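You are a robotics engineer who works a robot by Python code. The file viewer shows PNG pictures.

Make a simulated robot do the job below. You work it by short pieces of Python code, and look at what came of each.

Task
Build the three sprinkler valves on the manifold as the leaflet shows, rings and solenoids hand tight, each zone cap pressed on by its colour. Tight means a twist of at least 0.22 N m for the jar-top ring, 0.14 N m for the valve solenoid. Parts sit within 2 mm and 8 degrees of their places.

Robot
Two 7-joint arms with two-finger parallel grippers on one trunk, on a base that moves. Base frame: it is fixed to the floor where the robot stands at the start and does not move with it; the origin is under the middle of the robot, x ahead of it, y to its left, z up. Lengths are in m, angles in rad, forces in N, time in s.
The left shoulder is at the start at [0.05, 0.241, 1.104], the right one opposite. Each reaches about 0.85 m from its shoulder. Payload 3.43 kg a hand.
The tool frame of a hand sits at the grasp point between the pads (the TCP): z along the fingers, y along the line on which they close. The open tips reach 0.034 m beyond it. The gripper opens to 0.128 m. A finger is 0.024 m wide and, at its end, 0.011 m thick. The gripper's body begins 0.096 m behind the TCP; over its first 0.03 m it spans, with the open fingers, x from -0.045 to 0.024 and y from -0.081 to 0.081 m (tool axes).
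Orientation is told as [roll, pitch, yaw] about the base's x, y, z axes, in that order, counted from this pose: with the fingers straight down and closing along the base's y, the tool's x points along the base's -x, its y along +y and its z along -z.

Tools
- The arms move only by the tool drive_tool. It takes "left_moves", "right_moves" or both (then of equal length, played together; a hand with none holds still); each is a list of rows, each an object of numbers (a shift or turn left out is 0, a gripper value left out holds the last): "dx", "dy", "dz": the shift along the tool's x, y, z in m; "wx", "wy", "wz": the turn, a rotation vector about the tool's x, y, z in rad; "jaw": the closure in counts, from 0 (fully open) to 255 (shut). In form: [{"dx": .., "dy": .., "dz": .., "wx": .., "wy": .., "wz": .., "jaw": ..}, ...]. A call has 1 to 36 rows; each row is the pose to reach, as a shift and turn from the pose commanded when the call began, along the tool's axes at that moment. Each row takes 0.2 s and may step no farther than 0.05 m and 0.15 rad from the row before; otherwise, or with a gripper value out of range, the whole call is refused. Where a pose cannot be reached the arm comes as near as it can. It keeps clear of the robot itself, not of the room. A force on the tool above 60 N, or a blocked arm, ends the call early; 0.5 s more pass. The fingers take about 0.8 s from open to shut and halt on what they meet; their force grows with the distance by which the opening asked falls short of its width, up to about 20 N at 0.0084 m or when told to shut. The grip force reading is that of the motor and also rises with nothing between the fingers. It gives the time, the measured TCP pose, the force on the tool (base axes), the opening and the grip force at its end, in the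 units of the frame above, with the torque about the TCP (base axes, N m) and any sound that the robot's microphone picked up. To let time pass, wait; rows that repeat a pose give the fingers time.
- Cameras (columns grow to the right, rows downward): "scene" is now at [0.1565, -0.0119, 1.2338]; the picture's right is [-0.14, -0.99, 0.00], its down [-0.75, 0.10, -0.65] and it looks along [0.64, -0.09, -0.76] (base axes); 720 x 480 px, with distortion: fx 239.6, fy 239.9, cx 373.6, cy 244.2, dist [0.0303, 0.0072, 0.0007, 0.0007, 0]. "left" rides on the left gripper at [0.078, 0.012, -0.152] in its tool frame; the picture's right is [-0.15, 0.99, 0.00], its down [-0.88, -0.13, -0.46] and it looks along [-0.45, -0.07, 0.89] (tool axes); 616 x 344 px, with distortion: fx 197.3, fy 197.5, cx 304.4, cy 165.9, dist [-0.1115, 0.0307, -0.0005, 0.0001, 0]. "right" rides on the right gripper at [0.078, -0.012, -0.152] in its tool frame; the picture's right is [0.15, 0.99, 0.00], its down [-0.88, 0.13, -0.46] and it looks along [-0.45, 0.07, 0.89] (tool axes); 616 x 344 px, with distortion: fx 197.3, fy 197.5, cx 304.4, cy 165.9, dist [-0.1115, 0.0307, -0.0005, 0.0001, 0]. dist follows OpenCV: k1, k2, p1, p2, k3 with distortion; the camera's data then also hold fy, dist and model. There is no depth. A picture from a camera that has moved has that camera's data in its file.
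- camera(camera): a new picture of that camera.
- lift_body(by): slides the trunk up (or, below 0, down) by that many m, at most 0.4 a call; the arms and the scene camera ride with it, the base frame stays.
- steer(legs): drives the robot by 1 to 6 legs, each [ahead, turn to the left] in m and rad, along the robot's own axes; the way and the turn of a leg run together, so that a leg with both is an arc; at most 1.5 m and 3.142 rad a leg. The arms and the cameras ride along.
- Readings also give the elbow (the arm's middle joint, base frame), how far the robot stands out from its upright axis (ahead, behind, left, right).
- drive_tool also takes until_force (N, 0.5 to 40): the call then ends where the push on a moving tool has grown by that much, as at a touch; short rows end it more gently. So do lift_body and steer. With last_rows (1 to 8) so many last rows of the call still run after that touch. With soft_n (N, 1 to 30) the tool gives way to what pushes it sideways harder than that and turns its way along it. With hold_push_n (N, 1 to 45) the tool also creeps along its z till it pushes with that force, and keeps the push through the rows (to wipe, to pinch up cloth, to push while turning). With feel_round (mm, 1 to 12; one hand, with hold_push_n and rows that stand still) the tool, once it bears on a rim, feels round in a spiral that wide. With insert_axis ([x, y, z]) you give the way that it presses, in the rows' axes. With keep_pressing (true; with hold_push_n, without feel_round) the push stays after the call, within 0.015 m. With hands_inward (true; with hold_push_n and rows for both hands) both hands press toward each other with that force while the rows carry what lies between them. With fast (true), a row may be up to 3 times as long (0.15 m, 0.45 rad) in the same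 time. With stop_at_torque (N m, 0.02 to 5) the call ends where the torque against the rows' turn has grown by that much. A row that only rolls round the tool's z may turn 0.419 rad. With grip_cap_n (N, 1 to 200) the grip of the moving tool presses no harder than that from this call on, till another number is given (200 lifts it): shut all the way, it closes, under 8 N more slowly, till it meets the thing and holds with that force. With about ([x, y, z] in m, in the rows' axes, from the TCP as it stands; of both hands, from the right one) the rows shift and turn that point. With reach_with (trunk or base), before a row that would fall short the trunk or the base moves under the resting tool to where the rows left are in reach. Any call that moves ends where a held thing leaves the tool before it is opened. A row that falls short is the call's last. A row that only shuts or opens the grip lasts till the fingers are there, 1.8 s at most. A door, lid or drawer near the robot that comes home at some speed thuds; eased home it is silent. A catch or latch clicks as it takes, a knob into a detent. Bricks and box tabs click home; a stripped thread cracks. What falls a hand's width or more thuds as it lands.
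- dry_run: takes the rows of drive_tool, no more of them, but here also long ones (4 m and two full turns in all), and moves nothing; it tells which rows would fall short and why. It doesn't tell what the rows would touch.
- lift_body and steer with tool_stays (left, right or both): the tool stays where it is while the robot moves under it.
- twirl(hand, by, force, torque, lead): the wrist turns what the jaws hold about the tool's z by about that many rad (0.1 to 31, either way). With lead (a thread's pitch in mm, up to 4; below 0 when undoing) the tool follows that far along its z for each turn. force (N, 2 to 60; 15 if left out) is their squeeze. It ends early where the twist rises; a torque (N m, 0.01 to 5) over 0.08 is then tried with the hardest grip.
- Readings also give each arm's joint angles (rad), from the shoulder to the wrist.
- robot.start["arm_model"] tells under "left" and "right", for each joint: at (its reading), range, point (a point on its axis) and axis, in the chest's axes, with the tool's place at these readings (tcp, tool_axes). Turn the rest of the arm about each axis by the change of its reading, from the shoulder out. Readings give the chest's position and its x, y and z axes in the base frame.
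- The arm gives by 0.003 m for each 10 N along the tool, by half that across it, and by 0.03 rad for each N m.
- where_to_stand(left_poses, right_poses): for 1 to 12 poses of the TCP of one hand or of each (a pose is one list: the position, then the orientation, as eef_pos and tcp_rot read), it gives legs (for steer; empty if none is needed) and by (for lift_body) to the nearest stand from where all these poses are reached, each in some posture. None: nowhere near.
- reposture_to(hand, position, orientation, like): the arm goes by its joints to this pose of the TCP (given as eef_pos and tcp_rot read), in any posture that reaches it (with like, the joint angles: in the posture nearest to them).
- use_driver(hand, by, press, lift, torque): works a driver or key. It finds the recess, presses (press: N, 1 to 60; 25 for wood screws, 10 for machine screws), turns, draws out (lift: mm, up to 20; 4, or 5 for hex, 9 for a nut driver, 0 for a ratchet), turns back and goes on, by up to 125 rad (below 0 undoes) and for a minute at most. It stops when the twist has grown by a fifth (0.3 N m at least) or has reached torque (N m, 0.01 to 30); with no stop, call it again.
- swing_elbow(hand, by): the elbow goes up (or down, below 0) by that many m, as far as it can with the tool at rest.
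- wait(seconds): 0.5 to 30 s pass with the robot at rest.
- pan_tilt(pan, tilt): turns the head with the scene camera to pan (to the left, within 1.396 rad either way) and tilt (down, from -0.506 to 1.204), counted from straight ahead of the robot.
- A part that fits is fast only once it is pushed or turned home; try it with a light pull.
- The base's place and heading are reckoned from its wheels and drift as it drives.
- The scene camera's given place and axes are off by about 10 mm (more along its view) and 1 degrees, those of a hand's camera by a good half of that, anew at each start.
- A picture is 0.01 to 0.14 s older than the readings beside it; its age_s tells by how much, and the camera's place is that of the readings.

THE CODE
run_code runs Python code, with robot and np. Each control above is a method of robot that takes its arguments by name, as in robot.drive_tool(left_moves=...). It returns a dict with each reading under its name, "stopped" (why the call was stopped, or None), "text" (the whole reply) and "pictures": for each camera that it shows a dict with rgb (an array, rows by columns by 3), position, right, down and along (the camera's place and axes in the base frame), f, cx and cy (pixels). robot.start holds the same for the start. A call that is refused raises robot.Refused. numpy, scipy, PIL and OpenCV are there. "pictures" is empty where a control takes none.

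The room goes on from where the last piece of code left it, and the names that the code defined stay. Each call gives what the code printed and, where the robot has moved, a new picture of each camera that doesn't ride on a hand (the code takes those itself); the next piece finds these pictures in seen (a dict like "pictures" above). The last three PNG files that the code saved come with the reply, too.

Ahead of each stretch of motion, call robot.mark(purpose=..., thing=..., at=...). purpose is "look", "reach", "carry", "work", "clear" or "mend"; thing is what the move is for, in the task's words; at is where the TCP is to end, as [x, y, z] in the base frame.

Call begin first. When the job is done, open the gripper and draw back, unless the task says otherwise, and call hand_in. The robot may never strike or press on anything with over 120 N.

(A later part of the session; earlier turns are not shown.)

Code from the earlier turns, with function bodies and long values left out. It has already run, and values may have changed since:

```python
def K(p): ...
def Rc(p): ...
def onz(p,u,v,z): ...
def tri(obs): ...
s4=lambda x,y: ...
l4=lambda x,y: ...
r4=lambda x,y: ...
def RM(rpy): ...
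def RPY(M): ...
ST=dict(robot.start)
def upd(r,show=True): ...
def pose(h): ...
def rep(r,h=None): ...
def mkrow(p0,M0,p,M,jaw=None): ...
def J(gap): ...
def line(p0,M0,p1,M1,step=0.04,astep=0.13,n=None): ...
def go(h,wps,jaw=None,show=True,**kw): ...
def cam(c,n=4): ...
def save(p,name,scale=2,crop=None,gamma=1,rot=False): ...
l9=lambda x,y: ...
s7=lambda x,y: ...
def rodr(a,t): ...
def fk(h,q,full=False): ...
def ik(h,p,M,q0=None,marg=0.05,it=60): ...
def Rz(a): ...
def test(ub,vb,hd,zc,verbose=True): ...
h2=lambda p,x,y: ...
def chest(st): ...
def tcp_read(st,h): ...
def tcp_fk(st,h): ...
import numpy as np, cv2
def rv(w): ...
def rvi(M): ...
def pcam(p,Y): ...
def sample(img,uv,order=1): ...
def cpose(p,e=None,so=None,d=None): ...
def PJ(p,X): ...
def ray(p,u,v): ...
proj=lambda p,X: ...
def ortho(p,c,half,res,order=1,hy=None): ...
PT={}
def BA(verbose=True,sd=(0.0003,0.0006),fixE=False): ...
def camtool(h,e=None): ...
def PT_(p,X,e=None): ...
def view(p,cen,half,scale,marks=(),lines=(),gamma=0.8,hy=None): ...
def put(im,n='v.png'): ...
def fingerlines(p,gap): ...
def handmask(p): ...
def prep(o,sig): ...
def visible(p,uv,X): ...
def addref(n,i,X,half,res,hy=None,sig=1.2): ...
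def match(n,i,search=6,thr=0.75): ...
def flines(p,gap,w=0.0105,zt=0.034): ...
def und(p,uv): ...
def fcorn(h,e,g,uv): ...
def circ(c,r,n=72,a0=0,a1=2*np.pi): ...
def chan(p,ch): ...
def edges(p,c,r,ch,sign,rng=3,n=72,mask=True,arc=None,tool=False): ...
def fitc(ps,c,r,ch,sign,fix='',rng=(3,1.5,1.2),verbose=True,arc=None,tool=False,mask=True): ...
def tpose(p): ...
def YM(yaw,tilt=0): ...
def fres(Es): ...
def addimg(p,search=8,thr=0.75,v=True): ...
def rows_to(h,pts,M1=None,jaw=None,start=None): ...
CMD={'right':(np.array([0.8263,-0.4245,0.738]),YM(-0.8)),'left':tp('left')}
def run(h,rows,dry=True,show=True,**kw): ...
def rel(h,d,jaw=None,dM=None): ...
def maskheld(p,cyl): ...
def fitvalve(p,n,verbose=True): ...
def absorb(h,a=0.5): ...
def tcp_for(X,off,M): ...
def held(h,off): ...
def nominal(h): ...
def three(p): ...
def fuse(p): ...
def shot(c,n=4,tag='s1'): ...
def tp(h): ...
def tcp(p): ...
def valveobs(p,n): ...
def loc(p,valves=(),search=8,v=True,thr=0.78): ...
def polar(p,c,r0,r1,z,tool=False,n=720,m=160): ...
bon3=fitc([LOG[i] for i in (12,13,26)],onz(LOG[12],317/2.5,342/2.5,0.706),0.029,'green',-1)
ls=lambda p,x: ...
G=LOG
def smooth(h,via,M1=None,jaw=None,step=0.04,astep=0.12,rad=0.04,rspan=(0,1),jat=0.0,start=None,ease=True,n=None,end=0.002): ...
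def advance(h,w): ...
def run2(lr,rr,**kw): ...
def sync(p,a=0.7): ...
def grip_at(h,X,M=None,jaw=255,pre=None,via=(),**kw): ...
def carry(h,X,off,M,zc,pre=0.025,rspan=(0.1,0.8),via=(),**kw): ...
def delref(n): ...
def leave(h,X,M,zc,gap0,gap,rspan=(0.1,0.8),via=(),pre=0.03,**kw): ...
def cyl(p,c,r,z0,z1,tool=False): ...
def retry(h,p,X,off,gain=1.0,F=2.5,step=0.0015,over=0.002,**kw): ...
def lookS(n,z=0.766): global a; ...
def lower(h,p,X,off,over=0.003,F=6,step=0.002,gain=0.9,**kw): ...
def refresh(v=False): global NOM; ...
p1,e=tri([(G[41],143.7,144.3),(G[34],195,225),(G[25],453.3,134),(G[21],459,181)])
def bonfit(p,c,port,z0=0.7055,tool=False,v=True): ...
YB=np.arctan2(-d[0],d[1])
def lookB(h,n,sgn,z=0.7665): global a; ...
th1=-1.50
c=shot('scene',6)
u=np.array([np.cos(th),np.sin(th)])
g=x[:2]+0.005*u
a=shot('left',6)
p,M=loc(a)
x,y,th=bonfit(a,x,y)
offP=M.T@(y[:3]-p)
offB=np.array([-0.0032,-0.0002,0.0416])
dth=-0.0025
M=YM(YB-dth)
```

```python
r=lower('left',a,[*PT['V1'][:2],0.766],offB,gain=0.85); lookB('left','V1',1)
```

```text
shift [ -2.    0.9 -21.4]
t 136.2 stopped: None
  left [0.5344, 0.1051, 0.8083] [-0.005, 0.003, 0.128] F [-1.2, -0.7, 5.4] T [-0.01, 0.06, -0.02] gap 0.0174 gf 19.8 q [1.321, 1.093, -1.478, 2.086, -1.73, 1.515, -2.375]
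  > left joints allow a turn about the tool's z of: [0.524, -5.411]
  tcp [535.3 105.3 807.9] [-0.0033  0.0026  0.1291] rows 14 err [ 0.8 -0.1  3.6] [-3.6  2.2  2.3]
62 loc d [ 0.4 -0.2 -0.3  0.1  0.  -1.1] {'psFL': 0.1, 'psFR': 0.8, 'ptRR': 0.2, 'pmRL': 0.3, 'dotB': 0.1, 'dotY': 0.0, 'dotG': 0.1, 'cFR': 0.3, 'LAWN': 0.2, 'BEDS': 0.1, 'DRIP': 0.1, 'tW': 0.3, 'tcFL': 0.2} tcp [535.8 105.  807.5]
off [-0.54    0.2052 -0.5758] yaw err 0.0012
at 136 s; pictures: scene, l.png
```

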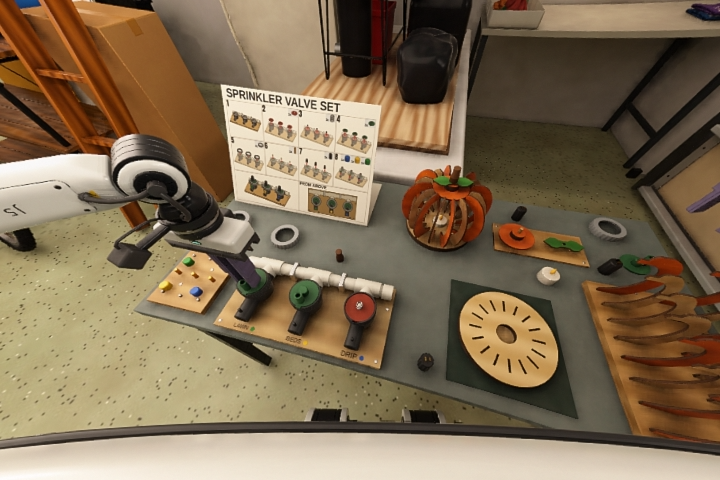

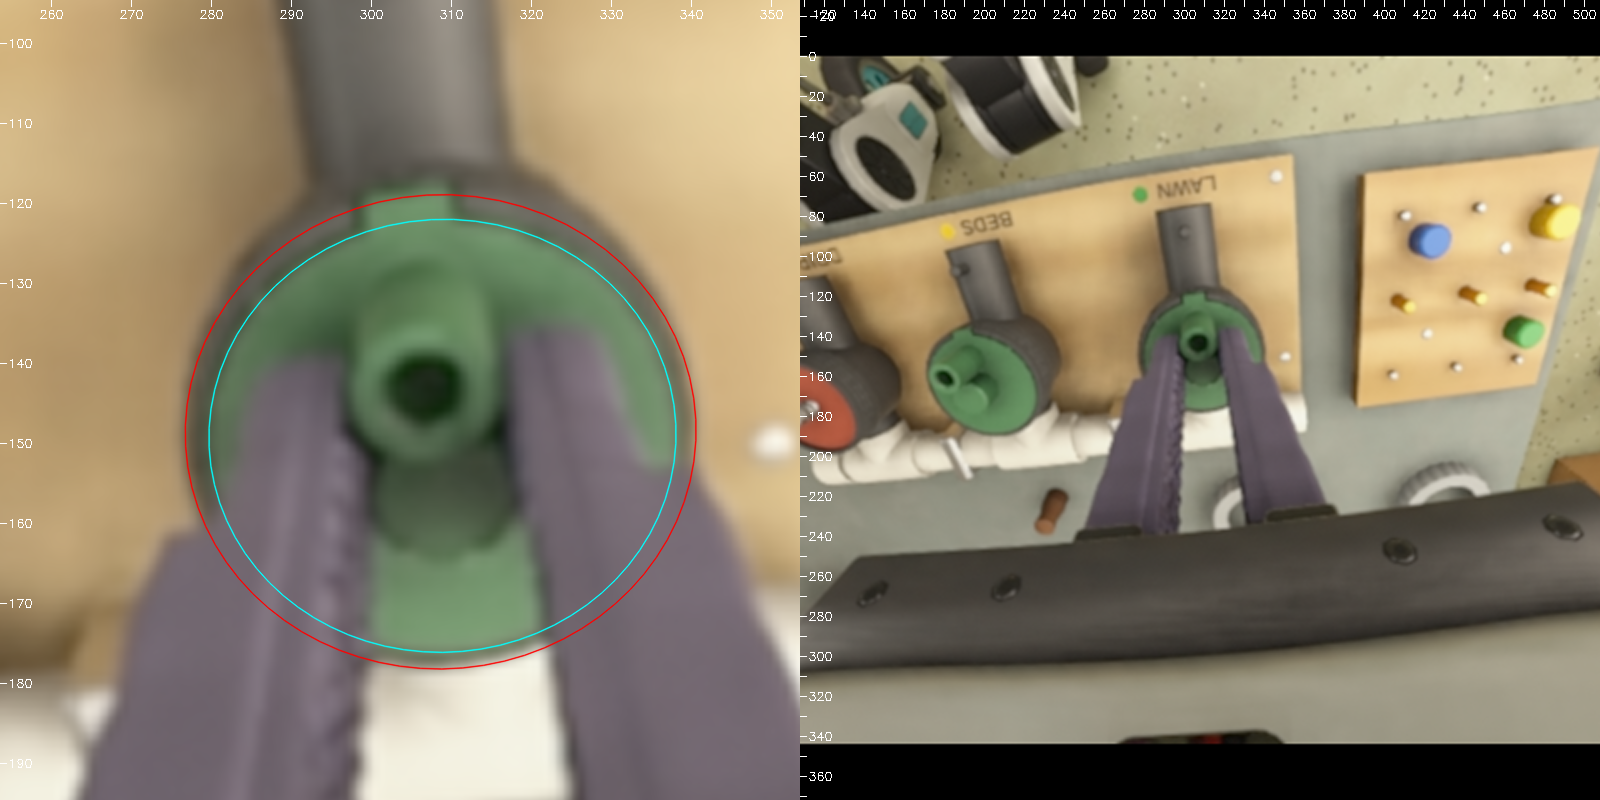

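```python
def ringfit(ps,c,v=True):
    i=fitc(ps,c,0.0255,'gray',1,verbose=v,rng=(3,2,1.2)); return i
ring1=ringfit([G[i] for i in (11,13,21,41,26)],onz(G[41],235,194,0.722))
ring2=ringfit([G[i] for i in (11,12,26,59)],onz(G[59],236,220.5,0.722))
ring3=ringfit([G[i] for i in (26,28,59)],onz(G[28],360.5,158.5,0.722))
bon3=fitc([G[i] for i in (12,26,28,59)],np.r_[bon3[:2],0.705],0.029,'green',-1)
x,y,th3=bonfit(G[28],bon3,[0.954,-0.7197])
print(tri([(G[28],305.2,157),(G[12],110.3,139),(G[26],650.3,257)]))
put(np.hstack([view(G[i],PJ(G[i],x_[:3]),32,8,gamma=0.7,lines=cyl(G[i],x_,0.038,0.701,x_[2])+cyl(G[i],x_,x_[3],x_[2],x_[2])) for i,x_ in ((41,ring1),(21,ring1),(28,ring3))]))
g3=bon3[:2]+0.005*np.array([np.cos(th3),np.sin(th3)])
for tilt in (0,):
    print(robot.dry_run(right_moves=smooth('right',[(*g3,0.88),(*g3,0.743)],YM(th3,tilt)))['text'])
```

```text
circle [699.93 149.64 719.53  24.79] n [72, 72, 72, 72, 72] med 0.13
circle [697.16 308.53 718.38  24.43] n [72, 72, 53, 72] med 0.12
circle [1042.99 -658.94  718.8    24.62] n [71, 52, 72] med 0.16
circle [ 944.63 -703.59  705.59   28.98] n [53, 65, 47, 65] med 0.18
circle [ 944.54 -704.02  705.     29.03] n [46] med 0.15
circle [ 952.16 -718.37  730.3     3.26] n [72] med 0.11
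  port dist 16.25 dir -1.0826
(array([ 0.9521, -0.7173,  0.7316]), [array([ 0.3, -0.1]), array([0.6, 0.3]), array([1.1, 0.3])])
every row is in reach
at 136 s; pictures: scene, v.png
```

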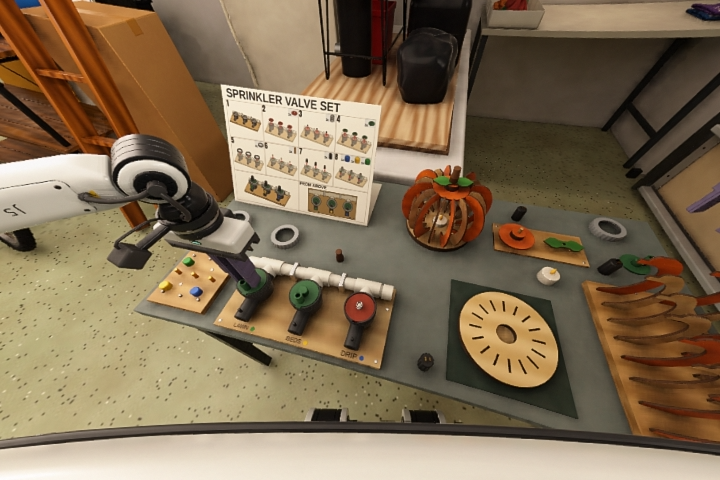

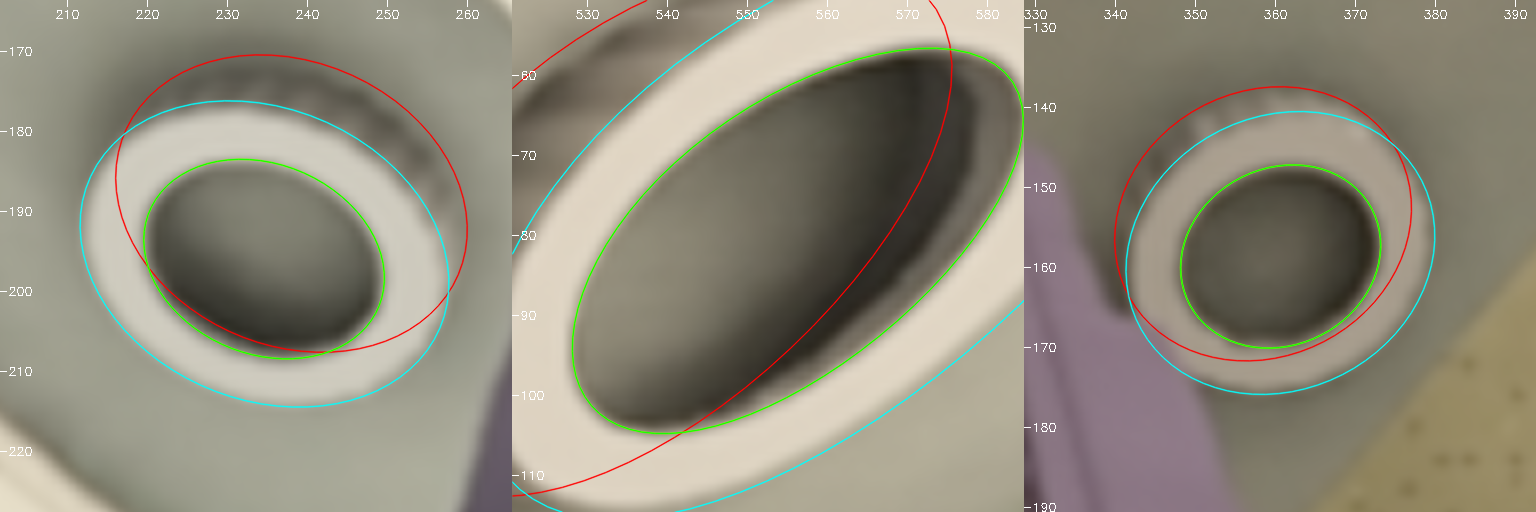

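```python
print('foot',onz(G[28],258,111,0.72),'tip',onz(G[28],240.5,124,0.83),'bulge',onz(G[28],224,163.5,0.83))
print('left rib: tip',onz(G[28],280,39,0.83),'bulge',onz(G[28],256,99.5,0.83))
M=YM(th3); T_=np.r_[g3,0.743]
box=np.array([[x_,y_,-0.096] for x_,y_ in((-.045,-.083),(.024,-.083),(.024,.083),(-.045,.083),(-.045,-.083))])@M.T+T_
print(box)
put(view(G[28],(300,120),130,5,hy=90,lines=[PJ(G[28],box)]))
```

```text
foot [ 0.8356 -0.7027  0.72  ] tip [ 0.8341 -0.6959  0.83  ] bulge [ 0.843  -0.7576  0.83  ]
left rib: tip [ 0.8203 -0.5912  0.83  ] bulge [ 0.834  -0.6593  0.83  ]
[[ 0.8948 -0.7867  0.839 ]
 [ 0.8624 -0.7257  0.839 ]
 [ 1.009  -0.6479  0.839 ]
 [ 1.0414 -0.7088  0.839 ]
 [ 0.8948 -0.7867  0.839 ]]
at 136 s; pictures: v.png
```

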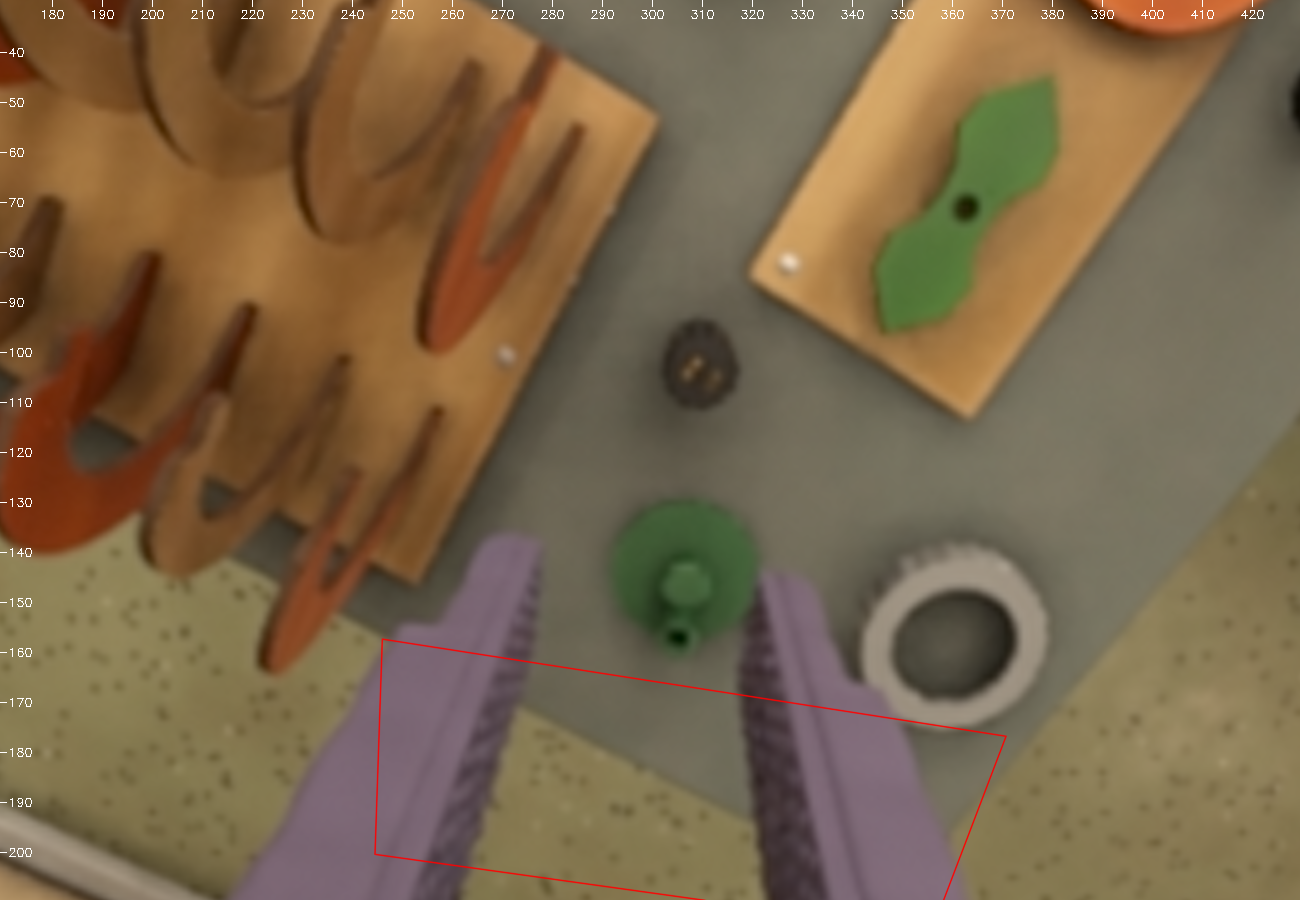

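```python
print('peg3',tri([(G[30],208.3,42.3),(G[32],482.8,54.3),(G[19],264.7,71.7),(G[20],259,103)]))
CMD['left']=(CMD['left'][0]+[0.0005,0,0.001],CMD['left'][1]); p0=CMD['left'][0]
lr=[rel('left',[0,0,0],J(0.028))]+smooth('left',[np.r_[p0[:2],0.865],(*ring1[:2],0.865),(*ring1[:2],0.79)],YM(0.9),jaw=J(0.096),jat=0.25,rspan=(0.2,0.9))
CMD['right']=tcp(G[28])
rr=smooth('right',[(*g3,0.89),(*g3,0.782)],YM(th3),jaw=J(0.032),n=len(lr))
robot.mark(purpose='reach',thing='bonnet',at=[*g3,0.743])
r=run2(lr,rr)
b=shot('right',6); p,M=loc(b); aL=shot('left',6); loc(aL)
x,y,th=bonfit(b,bon3,[0.952,-0.718])
put(np.hstack([view(b,(300,135),45,9,gamma=0.6,lines=[PJ(b,circ(x[:3],x[3])),PJ(b,circ(y[:3],y[3]))]),view(aL,(308,135),45,9,gamma=0.8,lines=cyl(aL,ring1,0.0375,0.701,0.7193))]),'l.png')
```

```text
peg3 (array([ 0.5103, -0.1362,  0.7561]), [array([-0.1,  0.5]), array([-0.3,  0.4]), array([-0.5, -0.5]), array([ 0., -0.])])
t 139.5 stopped: None
  left [0.6997, 0.1492, 0.7889] [-0.004, -0.002, 0.901] F [0.4, 0.3, 0.3] T [-0.03, 0.01, 0.02] gap 0.0961 gf 0.0 q [1.34, 0.651, -1.433, 1.297, -1.749, 1.515, -1.958]
  right [0.9472, -0.7102, 0.7805] [-0.002, 0.003, -1.08] F [0.5, 0.1, -0.7] T [-0.01, 0.03, -0.01] gap 0.0325 gf 0.2 q [1.278, 0.986, -1.272, 0.534, -1.696, 1.464, -2.176]
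  > left joints allow a turn about the tool's z of: [1.047, -5.061]
  > right joints allow a turn about the tool's z of: [5.061, -0.873]
  left tcp [699.7 150.3 788.7] err [-0.2  0.6 -1.3] [ 1.  -3.1  1.8]
  right tcp [ 947.4 -709.2  780.3] err [ 0.4 -1.2 -1.7] [2.1 3.9 3.3]
63 no marks
64 loc d [ 0.6  0.1  0.4  0.7  0.  -0.6] {'psRL': 0.4, 'tW': 0.1, 'tcFL': 0.3} tcp [700.3 150.4 789.2]
circle [ 944.58 -704.13  705.     28.72] n [42] med 0.1
circle [ 952.25 -718.71  730.3     4.17] n [72] med 0.21
  port dist 16.48 dir -1.0863
at 140 s; pictures: scene, l.png
```

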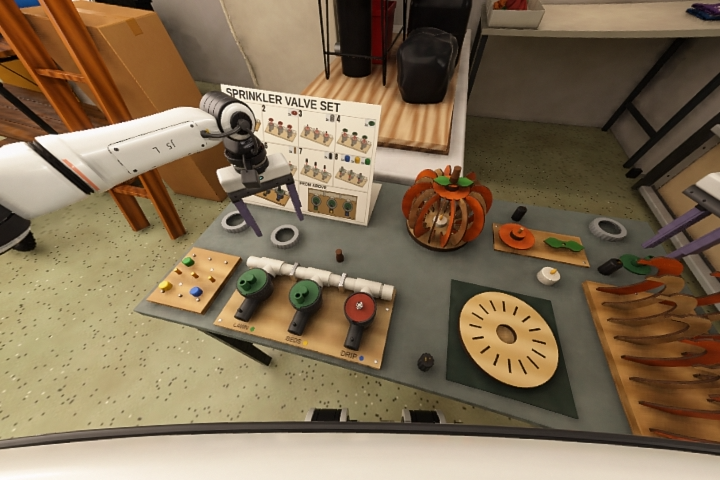

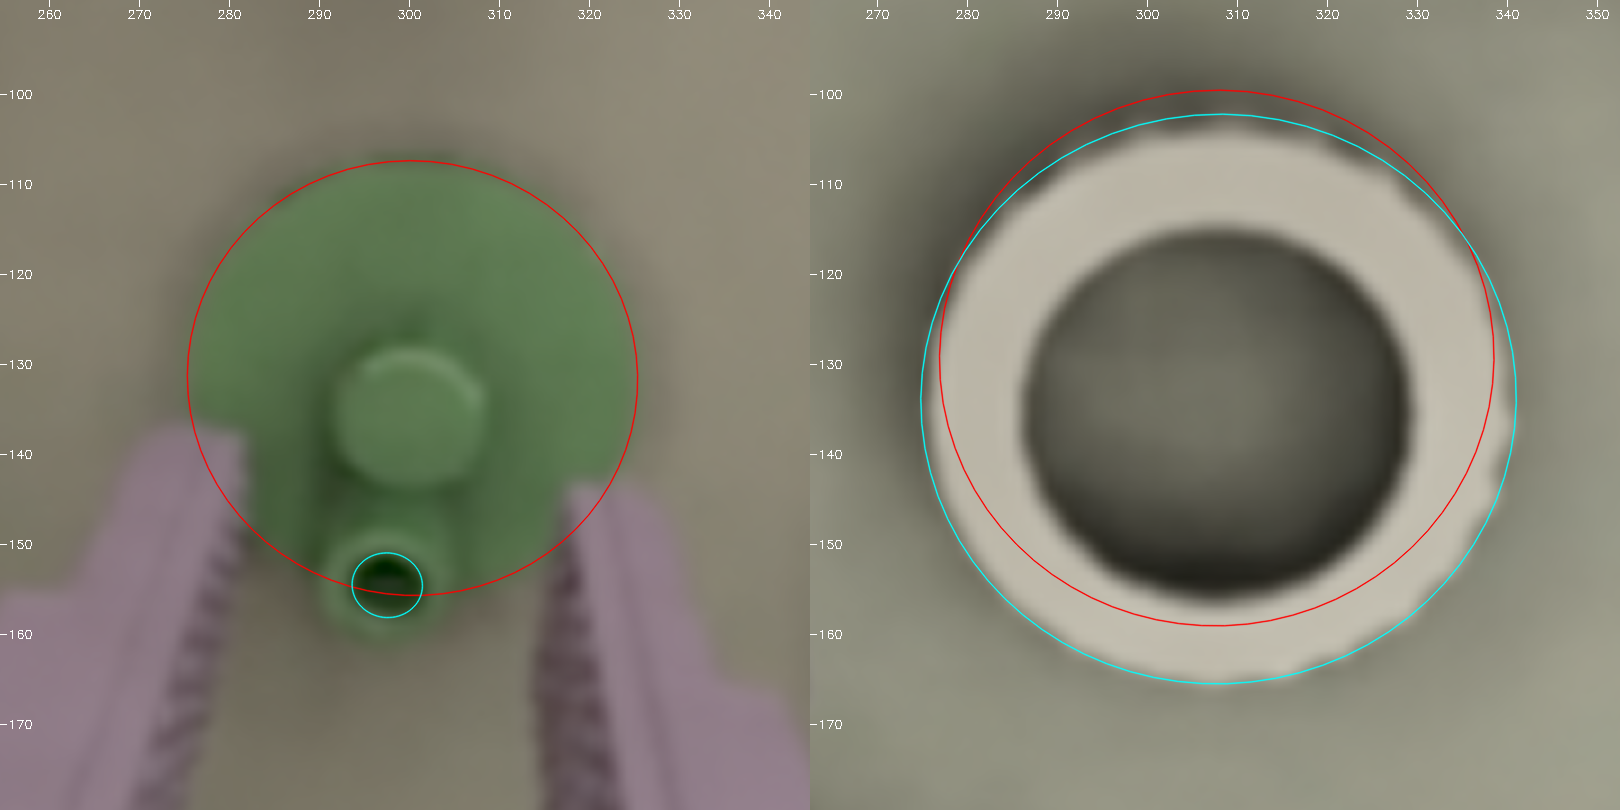

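```python
sync(b,0.5); u=np.array([np.cos(th),np.sin(th)]); g=x[:2]+0.005*u
r=grip_at('right',[*g,0.743],YM(th))
b=shot('right',6); p,M=loc(b)
x,y,th=bonfit(b,x,y); offB=M.T@(np.r_[x[:2],0.701]-p); offP=M.T@(y[:3]-p); print(offB,offP,th-RPY(M)[2])
put(view(b,(300,145),45,10,gamma=0.6,lines=[PJ(b,circ(x[:3],x[3])),PJ(b,circ(y[:3],y[3]))]),'l.png')
```

```text
t 141.8 stopped: None
  right [0.9471, -0.7088, 0.7444] [0.004, -0.003, -1.089] F [0.9, 0.1, 1.0] T [0.0, 0.02, -0.01] gap 0.0177 gf 20.3 q [1.208, 0.942, -1.265, 0.464, -1.676, 1.382, -2.197]
  > right joints allow a turn about the tool's z of: [5.236, -0.698]
  tcp [ 946.8 -708.2  744.1] [ 0.0031 -0.004  -1.0893] rows 5 err [-0.1  0.4  1.1] [-2.1 -4.6 -3.1]
65 no marks
circle [ 943.95 -703.39  705.     28.43] n [34] med 0.1
circle [ 952.06 -718.68  730.3     4.13] n [72] med 0.11
  port dist 17.31 dir -1.0830
[ 0.0057 -0.0005  0.0431] [-0.0117 -0.0002  0.0139] 0.006345643040855942
at 142 s; pictures: scene, l.png
```

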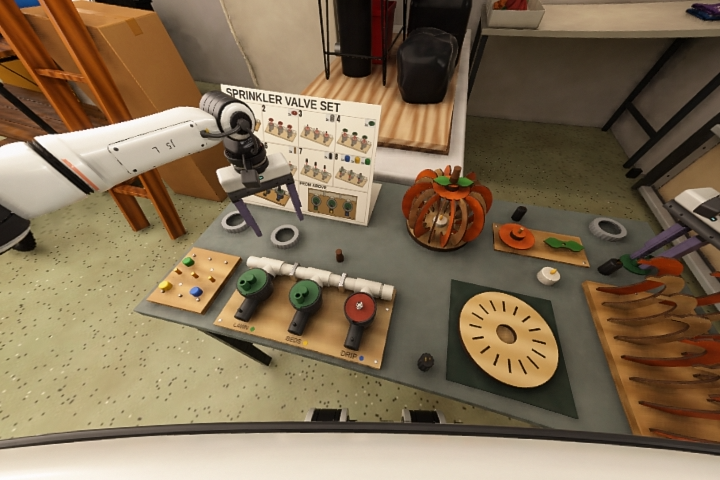

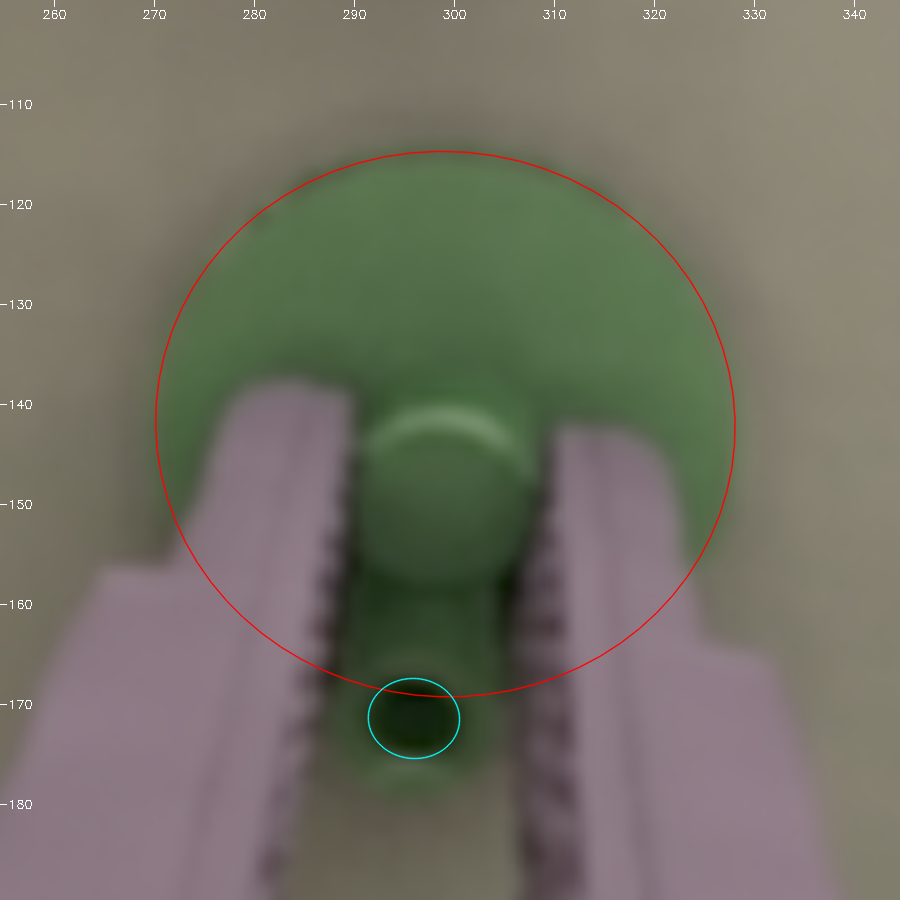

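```python
sync(b,0.5); offB=np.array([0.0052,-0.00045,0.0431]); dth=0.011; M=YM(YB-np.pi-dth)
robot.mark(purpose='carry',thing='bonnet',at=[*PT['V3'][:2],0.809])
g=tcp_for([*PT['V3'][:2],0.787],offB,M); p0=CMD['right'][0]
rows=smooth('right',[p0+[-0.003,0.002,0.10],(0.915,-0.665,0.925),(0.74,-0.42,0.925),(*g[:2],0.87),g],M,rspan=(0.25,0.88),end=0.001,step=0.045)
print(len(rows)); r=run('right',rows)
lookB('right','V3',-1)
for n,z in(('V1',0.770),('V2',0.770)):
    x=fitc([a],np.r_[PT[n][:2],z],0.029,'green',-1,fix='z'); print(n,(x[:2]-PT[n][:2])*1000)
```

```text
28
t 147.6 stopped: None
  right [0.5644, -0.1292, 0.8295] [-0.005, -0.001, -3.032] F [0.5, 0.3, 0.4] T [-0.04, -0.01, -0.01] gap 0.0177 gf 20.4 q [1.436, 0.136, -1.546, 1.864, -1.696, 1.611, 1.969]
  > right joints allow a turn about the tool's z of: [1.047, -4.887]
  tcp [ 565.6 -129.   829.2] [-0.0042 -0.0012 -3.0318] rows 28 err [ 2.   1.3 -0.9] [ 4.   1.7 -3.4]
66 loc d [-0.1 -0.5 -0.1  0.1 -0.3 -0. ] {'psFL': 0.2, 'psRR': 0.3, 'pmRL': 0.9, 'pmFR': 0.5, 'disc0': 0.1, 'disc1': 0.0, 'disc2': 0.1, 'disc3': 0.0, 'dotY': 0.1, 'dotG': 0.3} tcp [ 565.6 -129.5  829.1]
off [ 1.9596  1.0037 19.5352] yaw err -0.0034
circle [539.24 104.17 770.    28.97] n [62] med 0.1
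V1 [-0.1752 -0.7092]
circle [553.96 -12.41 770.    29.04] n [66] med 0.07
V2 [ 0.045  -0.0383]
at 148 s; pictures: scene, l.png
```

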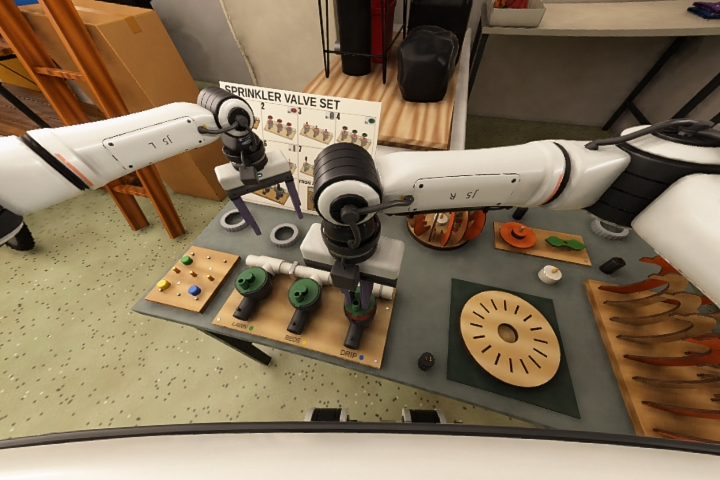

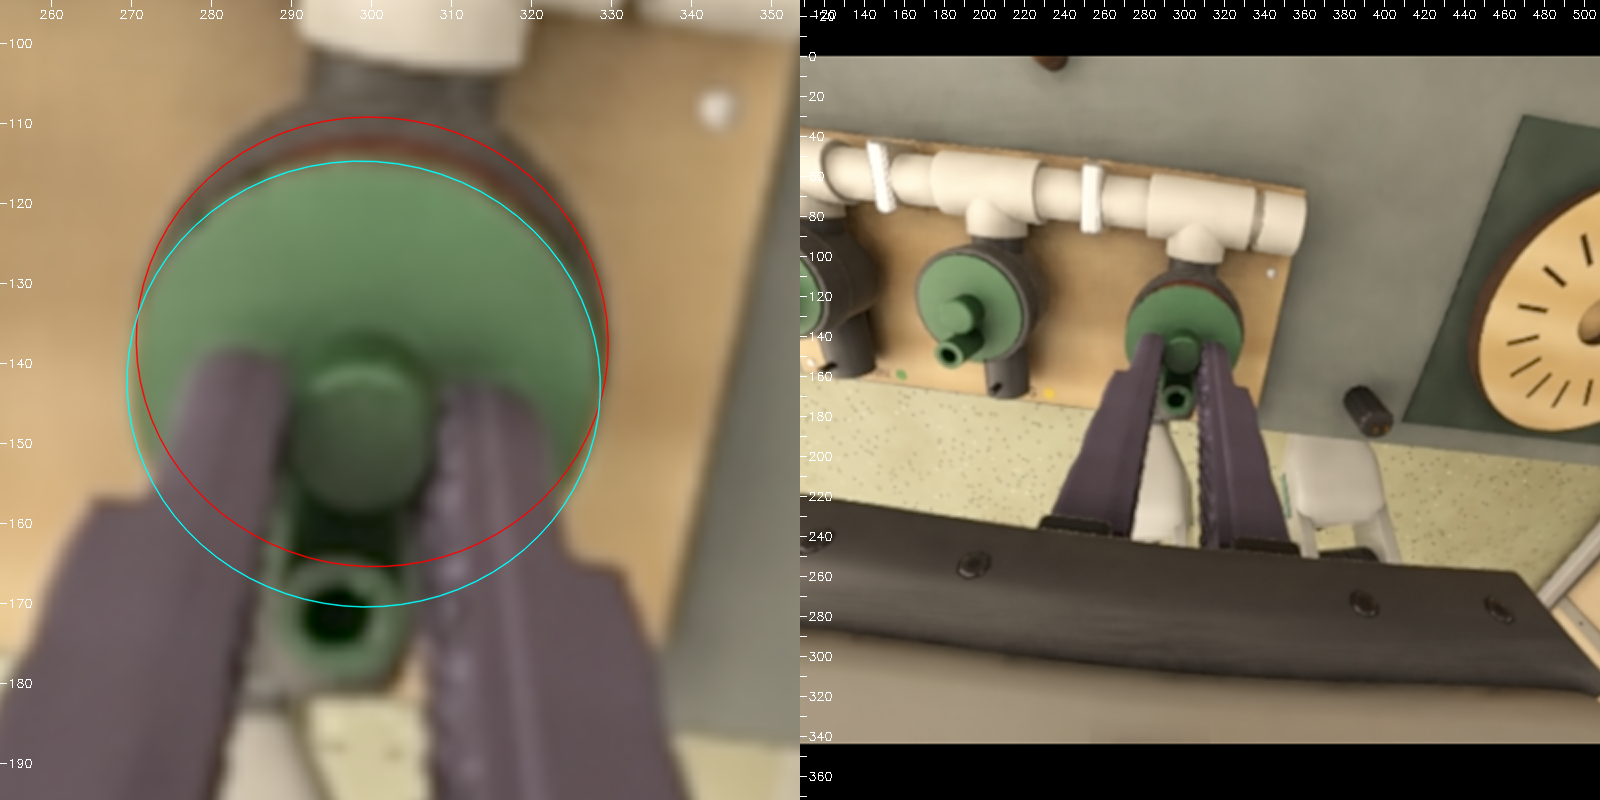

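```python
r=lower('right',a,[*PT['V3'][:2],0.766],offB,gain=0.85); lookB('right','V3',-1)
```

```text
shift [ -2.  -1. -20.]
t 150.9 stopped: stopped in row 13 (right hand): the force on the tool changed by as much as was asked; the commanded pose now lies on the row's line, as far along as the tool got
  right [0.5627, -0.129, 0.8082] [-0.002, 0.002, -3.031] F [0.8, 0.1, 0.6] T [0.02, -0.04, 0.03] gap 0.0177 gf 19.9 q [1.405, 0.138, -1.583, 1.866, -1.744, 1.583, 1.974]
  > right joints allow a turn about the tool's z of: [1.047, -4.887]
  > stopped in row 13 (right hand): the force on the tool changed by as much as was asked; the commanded pose now lies on the row's line, as far along as the tool got
  tcp [ 563.6 -129.5  808.5] [-0.0032  0.0042 -3.0312] rows 13 err [0. 0. 0.] [0. 0. 0.]
67 loc d [-0.1 -1.   0.1  0.4 -0.3 -0.2] {'psRR': 0.2, 'pmRL': 0.9, 'pmFR': 0.5, 'disc0': 0.1, 'disc1': 0.2, 'disc2': 0.0, 'disc3': 0.1, 'dotY': 0.4, 'dotG': 0.3} tcp [ 563.6 -130.4  808.6]
off [ 0.2046  0.0796 -1.011 ] yaw err -0.0031
at 151 s; pictures: scene, l.png
```

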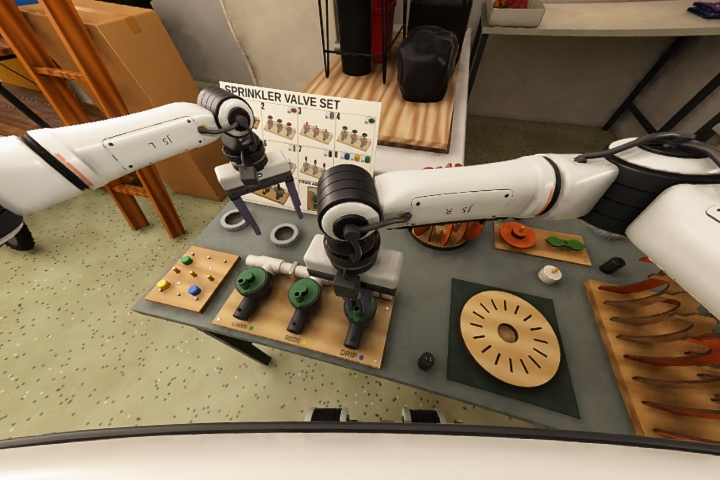

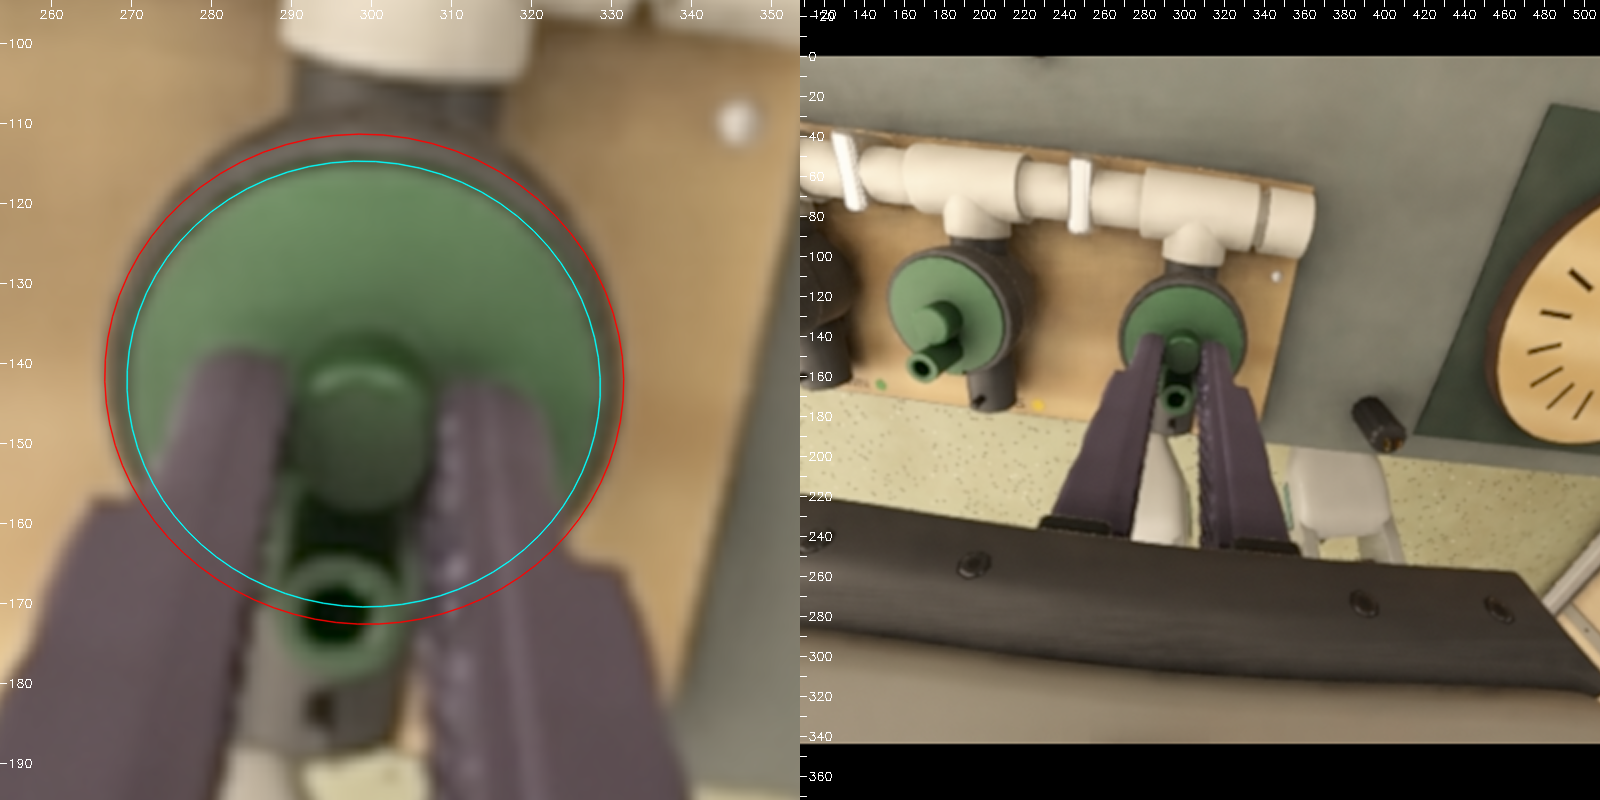

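```python
cR=np.array([0,0,0.026]); 
for tl in (0.3,0.34,0.38,0.42):
    M3=YM(-0.26-np.pi,-tl); g=tcp_for([*ring3[:2],0.7145],cR,M3); p0=CMD['right'][0]
    rows=smooth('right',[np.r_[p0[:2],0.88],(0.74,-0.42,0.925),(0.93,-0.61,0.92),g+[-0.01,0,0.06],g],M3,rspan=(0.25,0.8),step=0.045)
    print(tl,len(rows),robot.dry_run(right_moves=rows)['text'])
    c,C=chest(ST); q,e,_=ik('right',C.T@(g-c),C.T@M3,[1.2,0.8,-1.3,0.6,-1.7,1.2,0.3],it=150); print(q.round(2),e)
```

```text
0.3 24 every row is in reach
[ 1.27  0.82 -1.44  0.45 -1.66  1.06  0.26] 3.332703861203237e-14
0.34 24 every row is in reach
[ 1.25  0.89 -1.45  0.6  -1.7   1.01  0.36] 1.5700924586837752e-16
0.38 24 every row is in reach
[ 1.23  0.94 -1.45  0.71 -1.75  0.97  0.44] 0.0
0.42 24 every row is in reach
[ 1.22  0.99 -1.45  0.8  -1.79  0.93  0.51] 3.188872858294072e-16
at 151 s; pictures: scene
```

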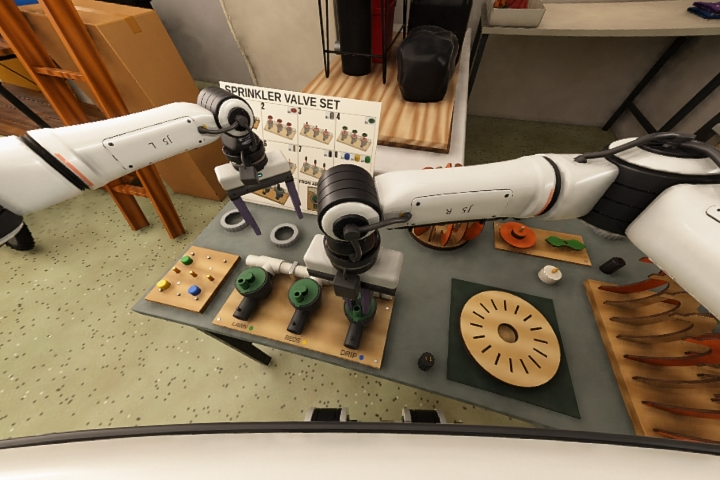

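```python
M3=YM(-0.26-np.pi,-0.32); g=tcp_for([*ring3[:2],0.7145],cR,M3); p0=CMD['right'][0]
rows=[rel('right',[0,0,0],J(0.028))]+smooth('right',[np.r_[p0[:2],0.88],(0.74,-0.42,0.925),(0.93,-0.61,0.92),g+[0,0,0.045]],M3,rspan=(0.25,0.8),step=0.045,jaw=J(0.096),jat=0.3)
robot.mark(purpose='reach',thing='jar-top ring',at=list(g))
r=run('right',rows)
bR=shot('right',6); loc(bR)
x3=fitc([bR],ring3[:3]*[1,1,0]+[0,0,0.7193],0.0248,'gray',1,fix='z')
x1=fitc([aL],ring1[:3]*[1,1,0]+[0,0,0.7193],0.0248,'gray',1,fix='z')
sync(aL,0.7); robot.mark(purpose='reach',thing='jar-top ring',at=[*x1[:2],0.74])
r=grip_at('left',[*x1[:2],0.740],YM(0.9))
a=shot('left',6); p,M=loc(a); x=fitc([a],x1[:3],0.0248,'gray',1,fix='z'); offR=M.T@(x[:3]-p); print(offR)
put(np.hstack([view(bR,(300,140),55,7,gamma=0.7,lines=cyl(bR,x3,0.037,0.701,0.7193)+[PJ(bR,circ(x3[:3],x3[3]))]),view(a,(308,150),55,7,gamma=0.8,lines=[PJ(a,circ(x[:3],x[3]))])]),'l.png')
```

```text
t 156.3 stopped: None
  right [1.0352, -0.6574, 0.7855] [0.007, 0.321, 2.879] F [0.8, 0.4, 0.0] T [0.0, 0.03, 0.01] gap 0.0959 gf 0.0 q [1.333, 0.92, -1.396, 0.644, -1.763, 1.148, 0.365]
  > right joints allow a turn about the tool's z of: [2.618, -3.316]
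  tcp [1036.2 -658.   786.2] [0.0062 0.3201 2.8807] rows 24 err [ 1.1 -1.1  2. ] [-5.7  1.4 -2.9]
68 no marks
circle [1044.06 -660.87  719.3    24.63] n [72] med 0.1
circle [700.49 149.97 719.3   24.8 ] n [72] med 0.06
t 158.8 stopped: None
  left [0.701, 0.1517, 0.7413] [-0.004, -0.001, 0.901] F [-0.1, -0.2, -0.8] T [0.03, -0.03, 0.0] gap 0.0744 gf 19.4 q [1.29, 0.628, -1.478, 1.244, -1.765, 1.428, -1.977]
  > left joints allow a turn about the tool's z of: [1.047, -5.061]
  tcp [701.3 151.  741.2] [-0.0023 -0.0018  0.9002] rows 6 err [0.8 1.1 1.2] [-0.  -2.9  0.2]
69 loc d [ 0.3 -0.4  0.1  0.2  0.   0.6] {'psRL': 0.4, 'tW': 0.1} tcp [701.6 150.7 741.3]
circle [701.2  149.74 719.3   25.02] n [72] med 0.08
[ 0.001  -0.0003  0.0219]
at 159 s; pictures: scene, l.png
```

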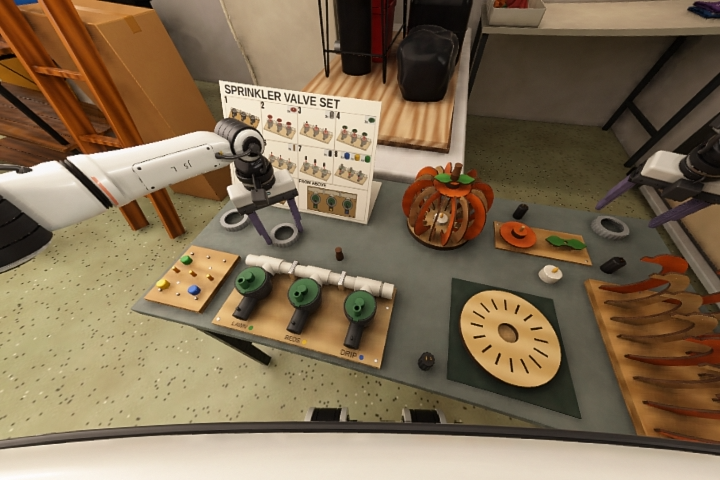

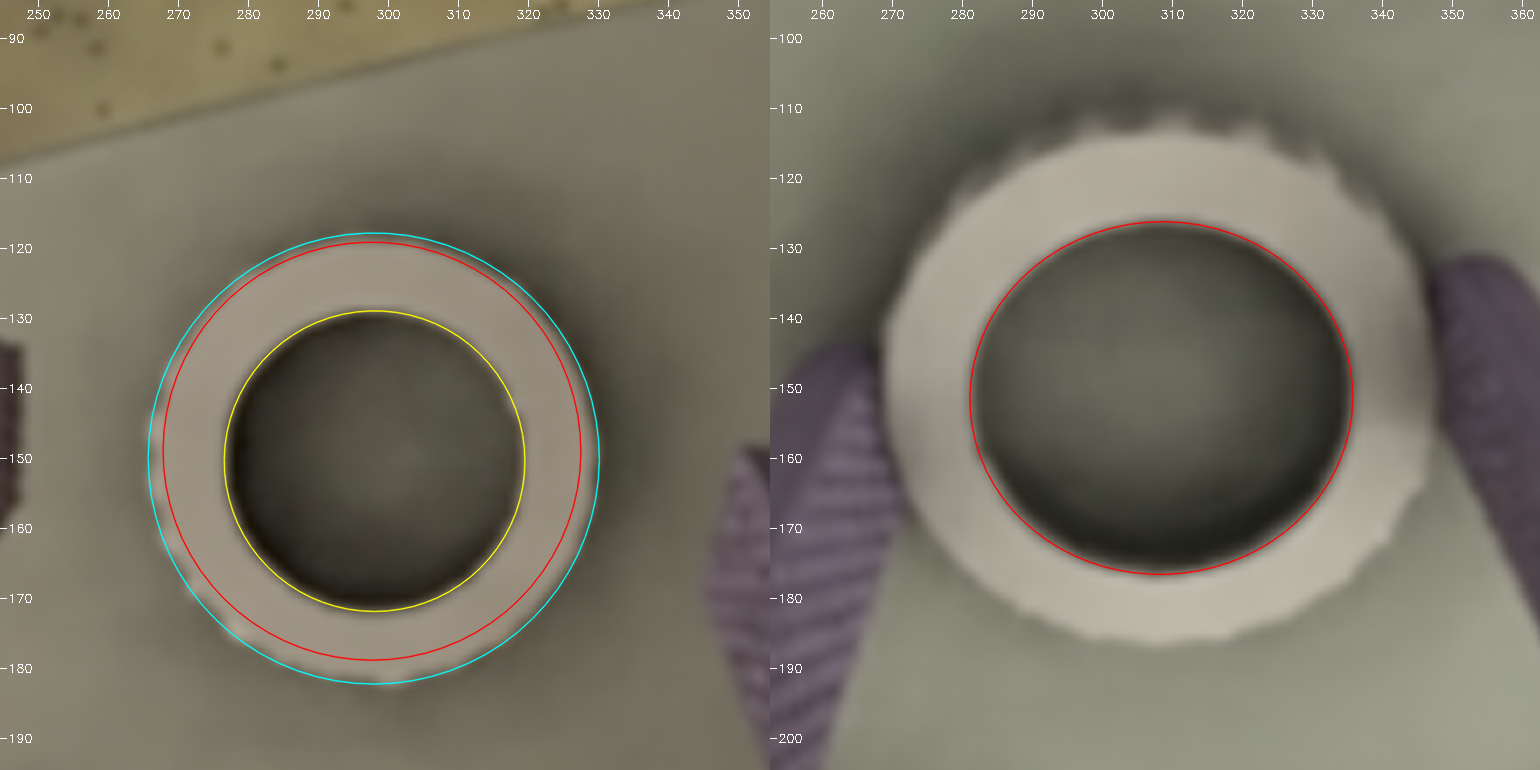

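```python
fw=np.array([-np.cos(YB),-np.sin(YB)])
sync(a,0.5); M=YM(2.0); offRb=offR+[0,0,0.0183]
robot.mark(purpose='carry',thing='jar-top ring',at=[*PT['V2'][:2],0.80])
r=carry('left',[*(PT['V2'][:2]+0.0035*fw),0.775],offRb,M,0.865,pre=0.04,rad=0.03,rspan=(0.12,0.72),end=0.001)
def lookR(h,n,off):
    global a
    a=shot(h,6); maskheld(a,[(off,0.038,off[2],off[2]+0.018)]); p,M=loc(a); print('ring top off',(p+M@off-[*PT[n][:2],0.0])*1000)
    put(np.hstack([view(a,(304,148),50,8,gamma=0.7,lines=[PJ(a,circ([*PT[n][:2],0.7832],0.009)),PJ(a,circ([*(PT[n][:2]+0.017*fw),0.795],0.004)),PT_(a,circ(off,0.0248))]),view(a,(308,172),200,2,hy=200,gamma=0.7)]),'l.png')
lookR('left','V2',offR)
```

```text
t 162.5 stopped: None
  left [0.5506, -0.0135, 0.8141] [0.0, 0.003, 1.999] F [0.1, 0.0, 0.0] T [0.03, -0.01, -0.01] gap 0.0744 gf 19.9 q [1.321, 0.766, -1.449, 2.157, -1.747, 1.623, -0.122]
  > left joints allow a turn about the tool's z of: [2.793, -3.142]
  tcp [549.6 -13.2 814. ] [0.0006 0.0035 2.0001] rows 17 err [-0.1 -1.3 -1.2] [-3.4 -0.9  0.1]
70 loc d [-0.1  0.5  0.2  0.6  0.2 -0. ] {'dotY': 0.2, 'dotG': 0.1} tcp [549.5 -12.6 814.3]
ring top off [ -3.7205  -1.1289 792.3167]
at 163 s; pictures: scene, l.png
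```

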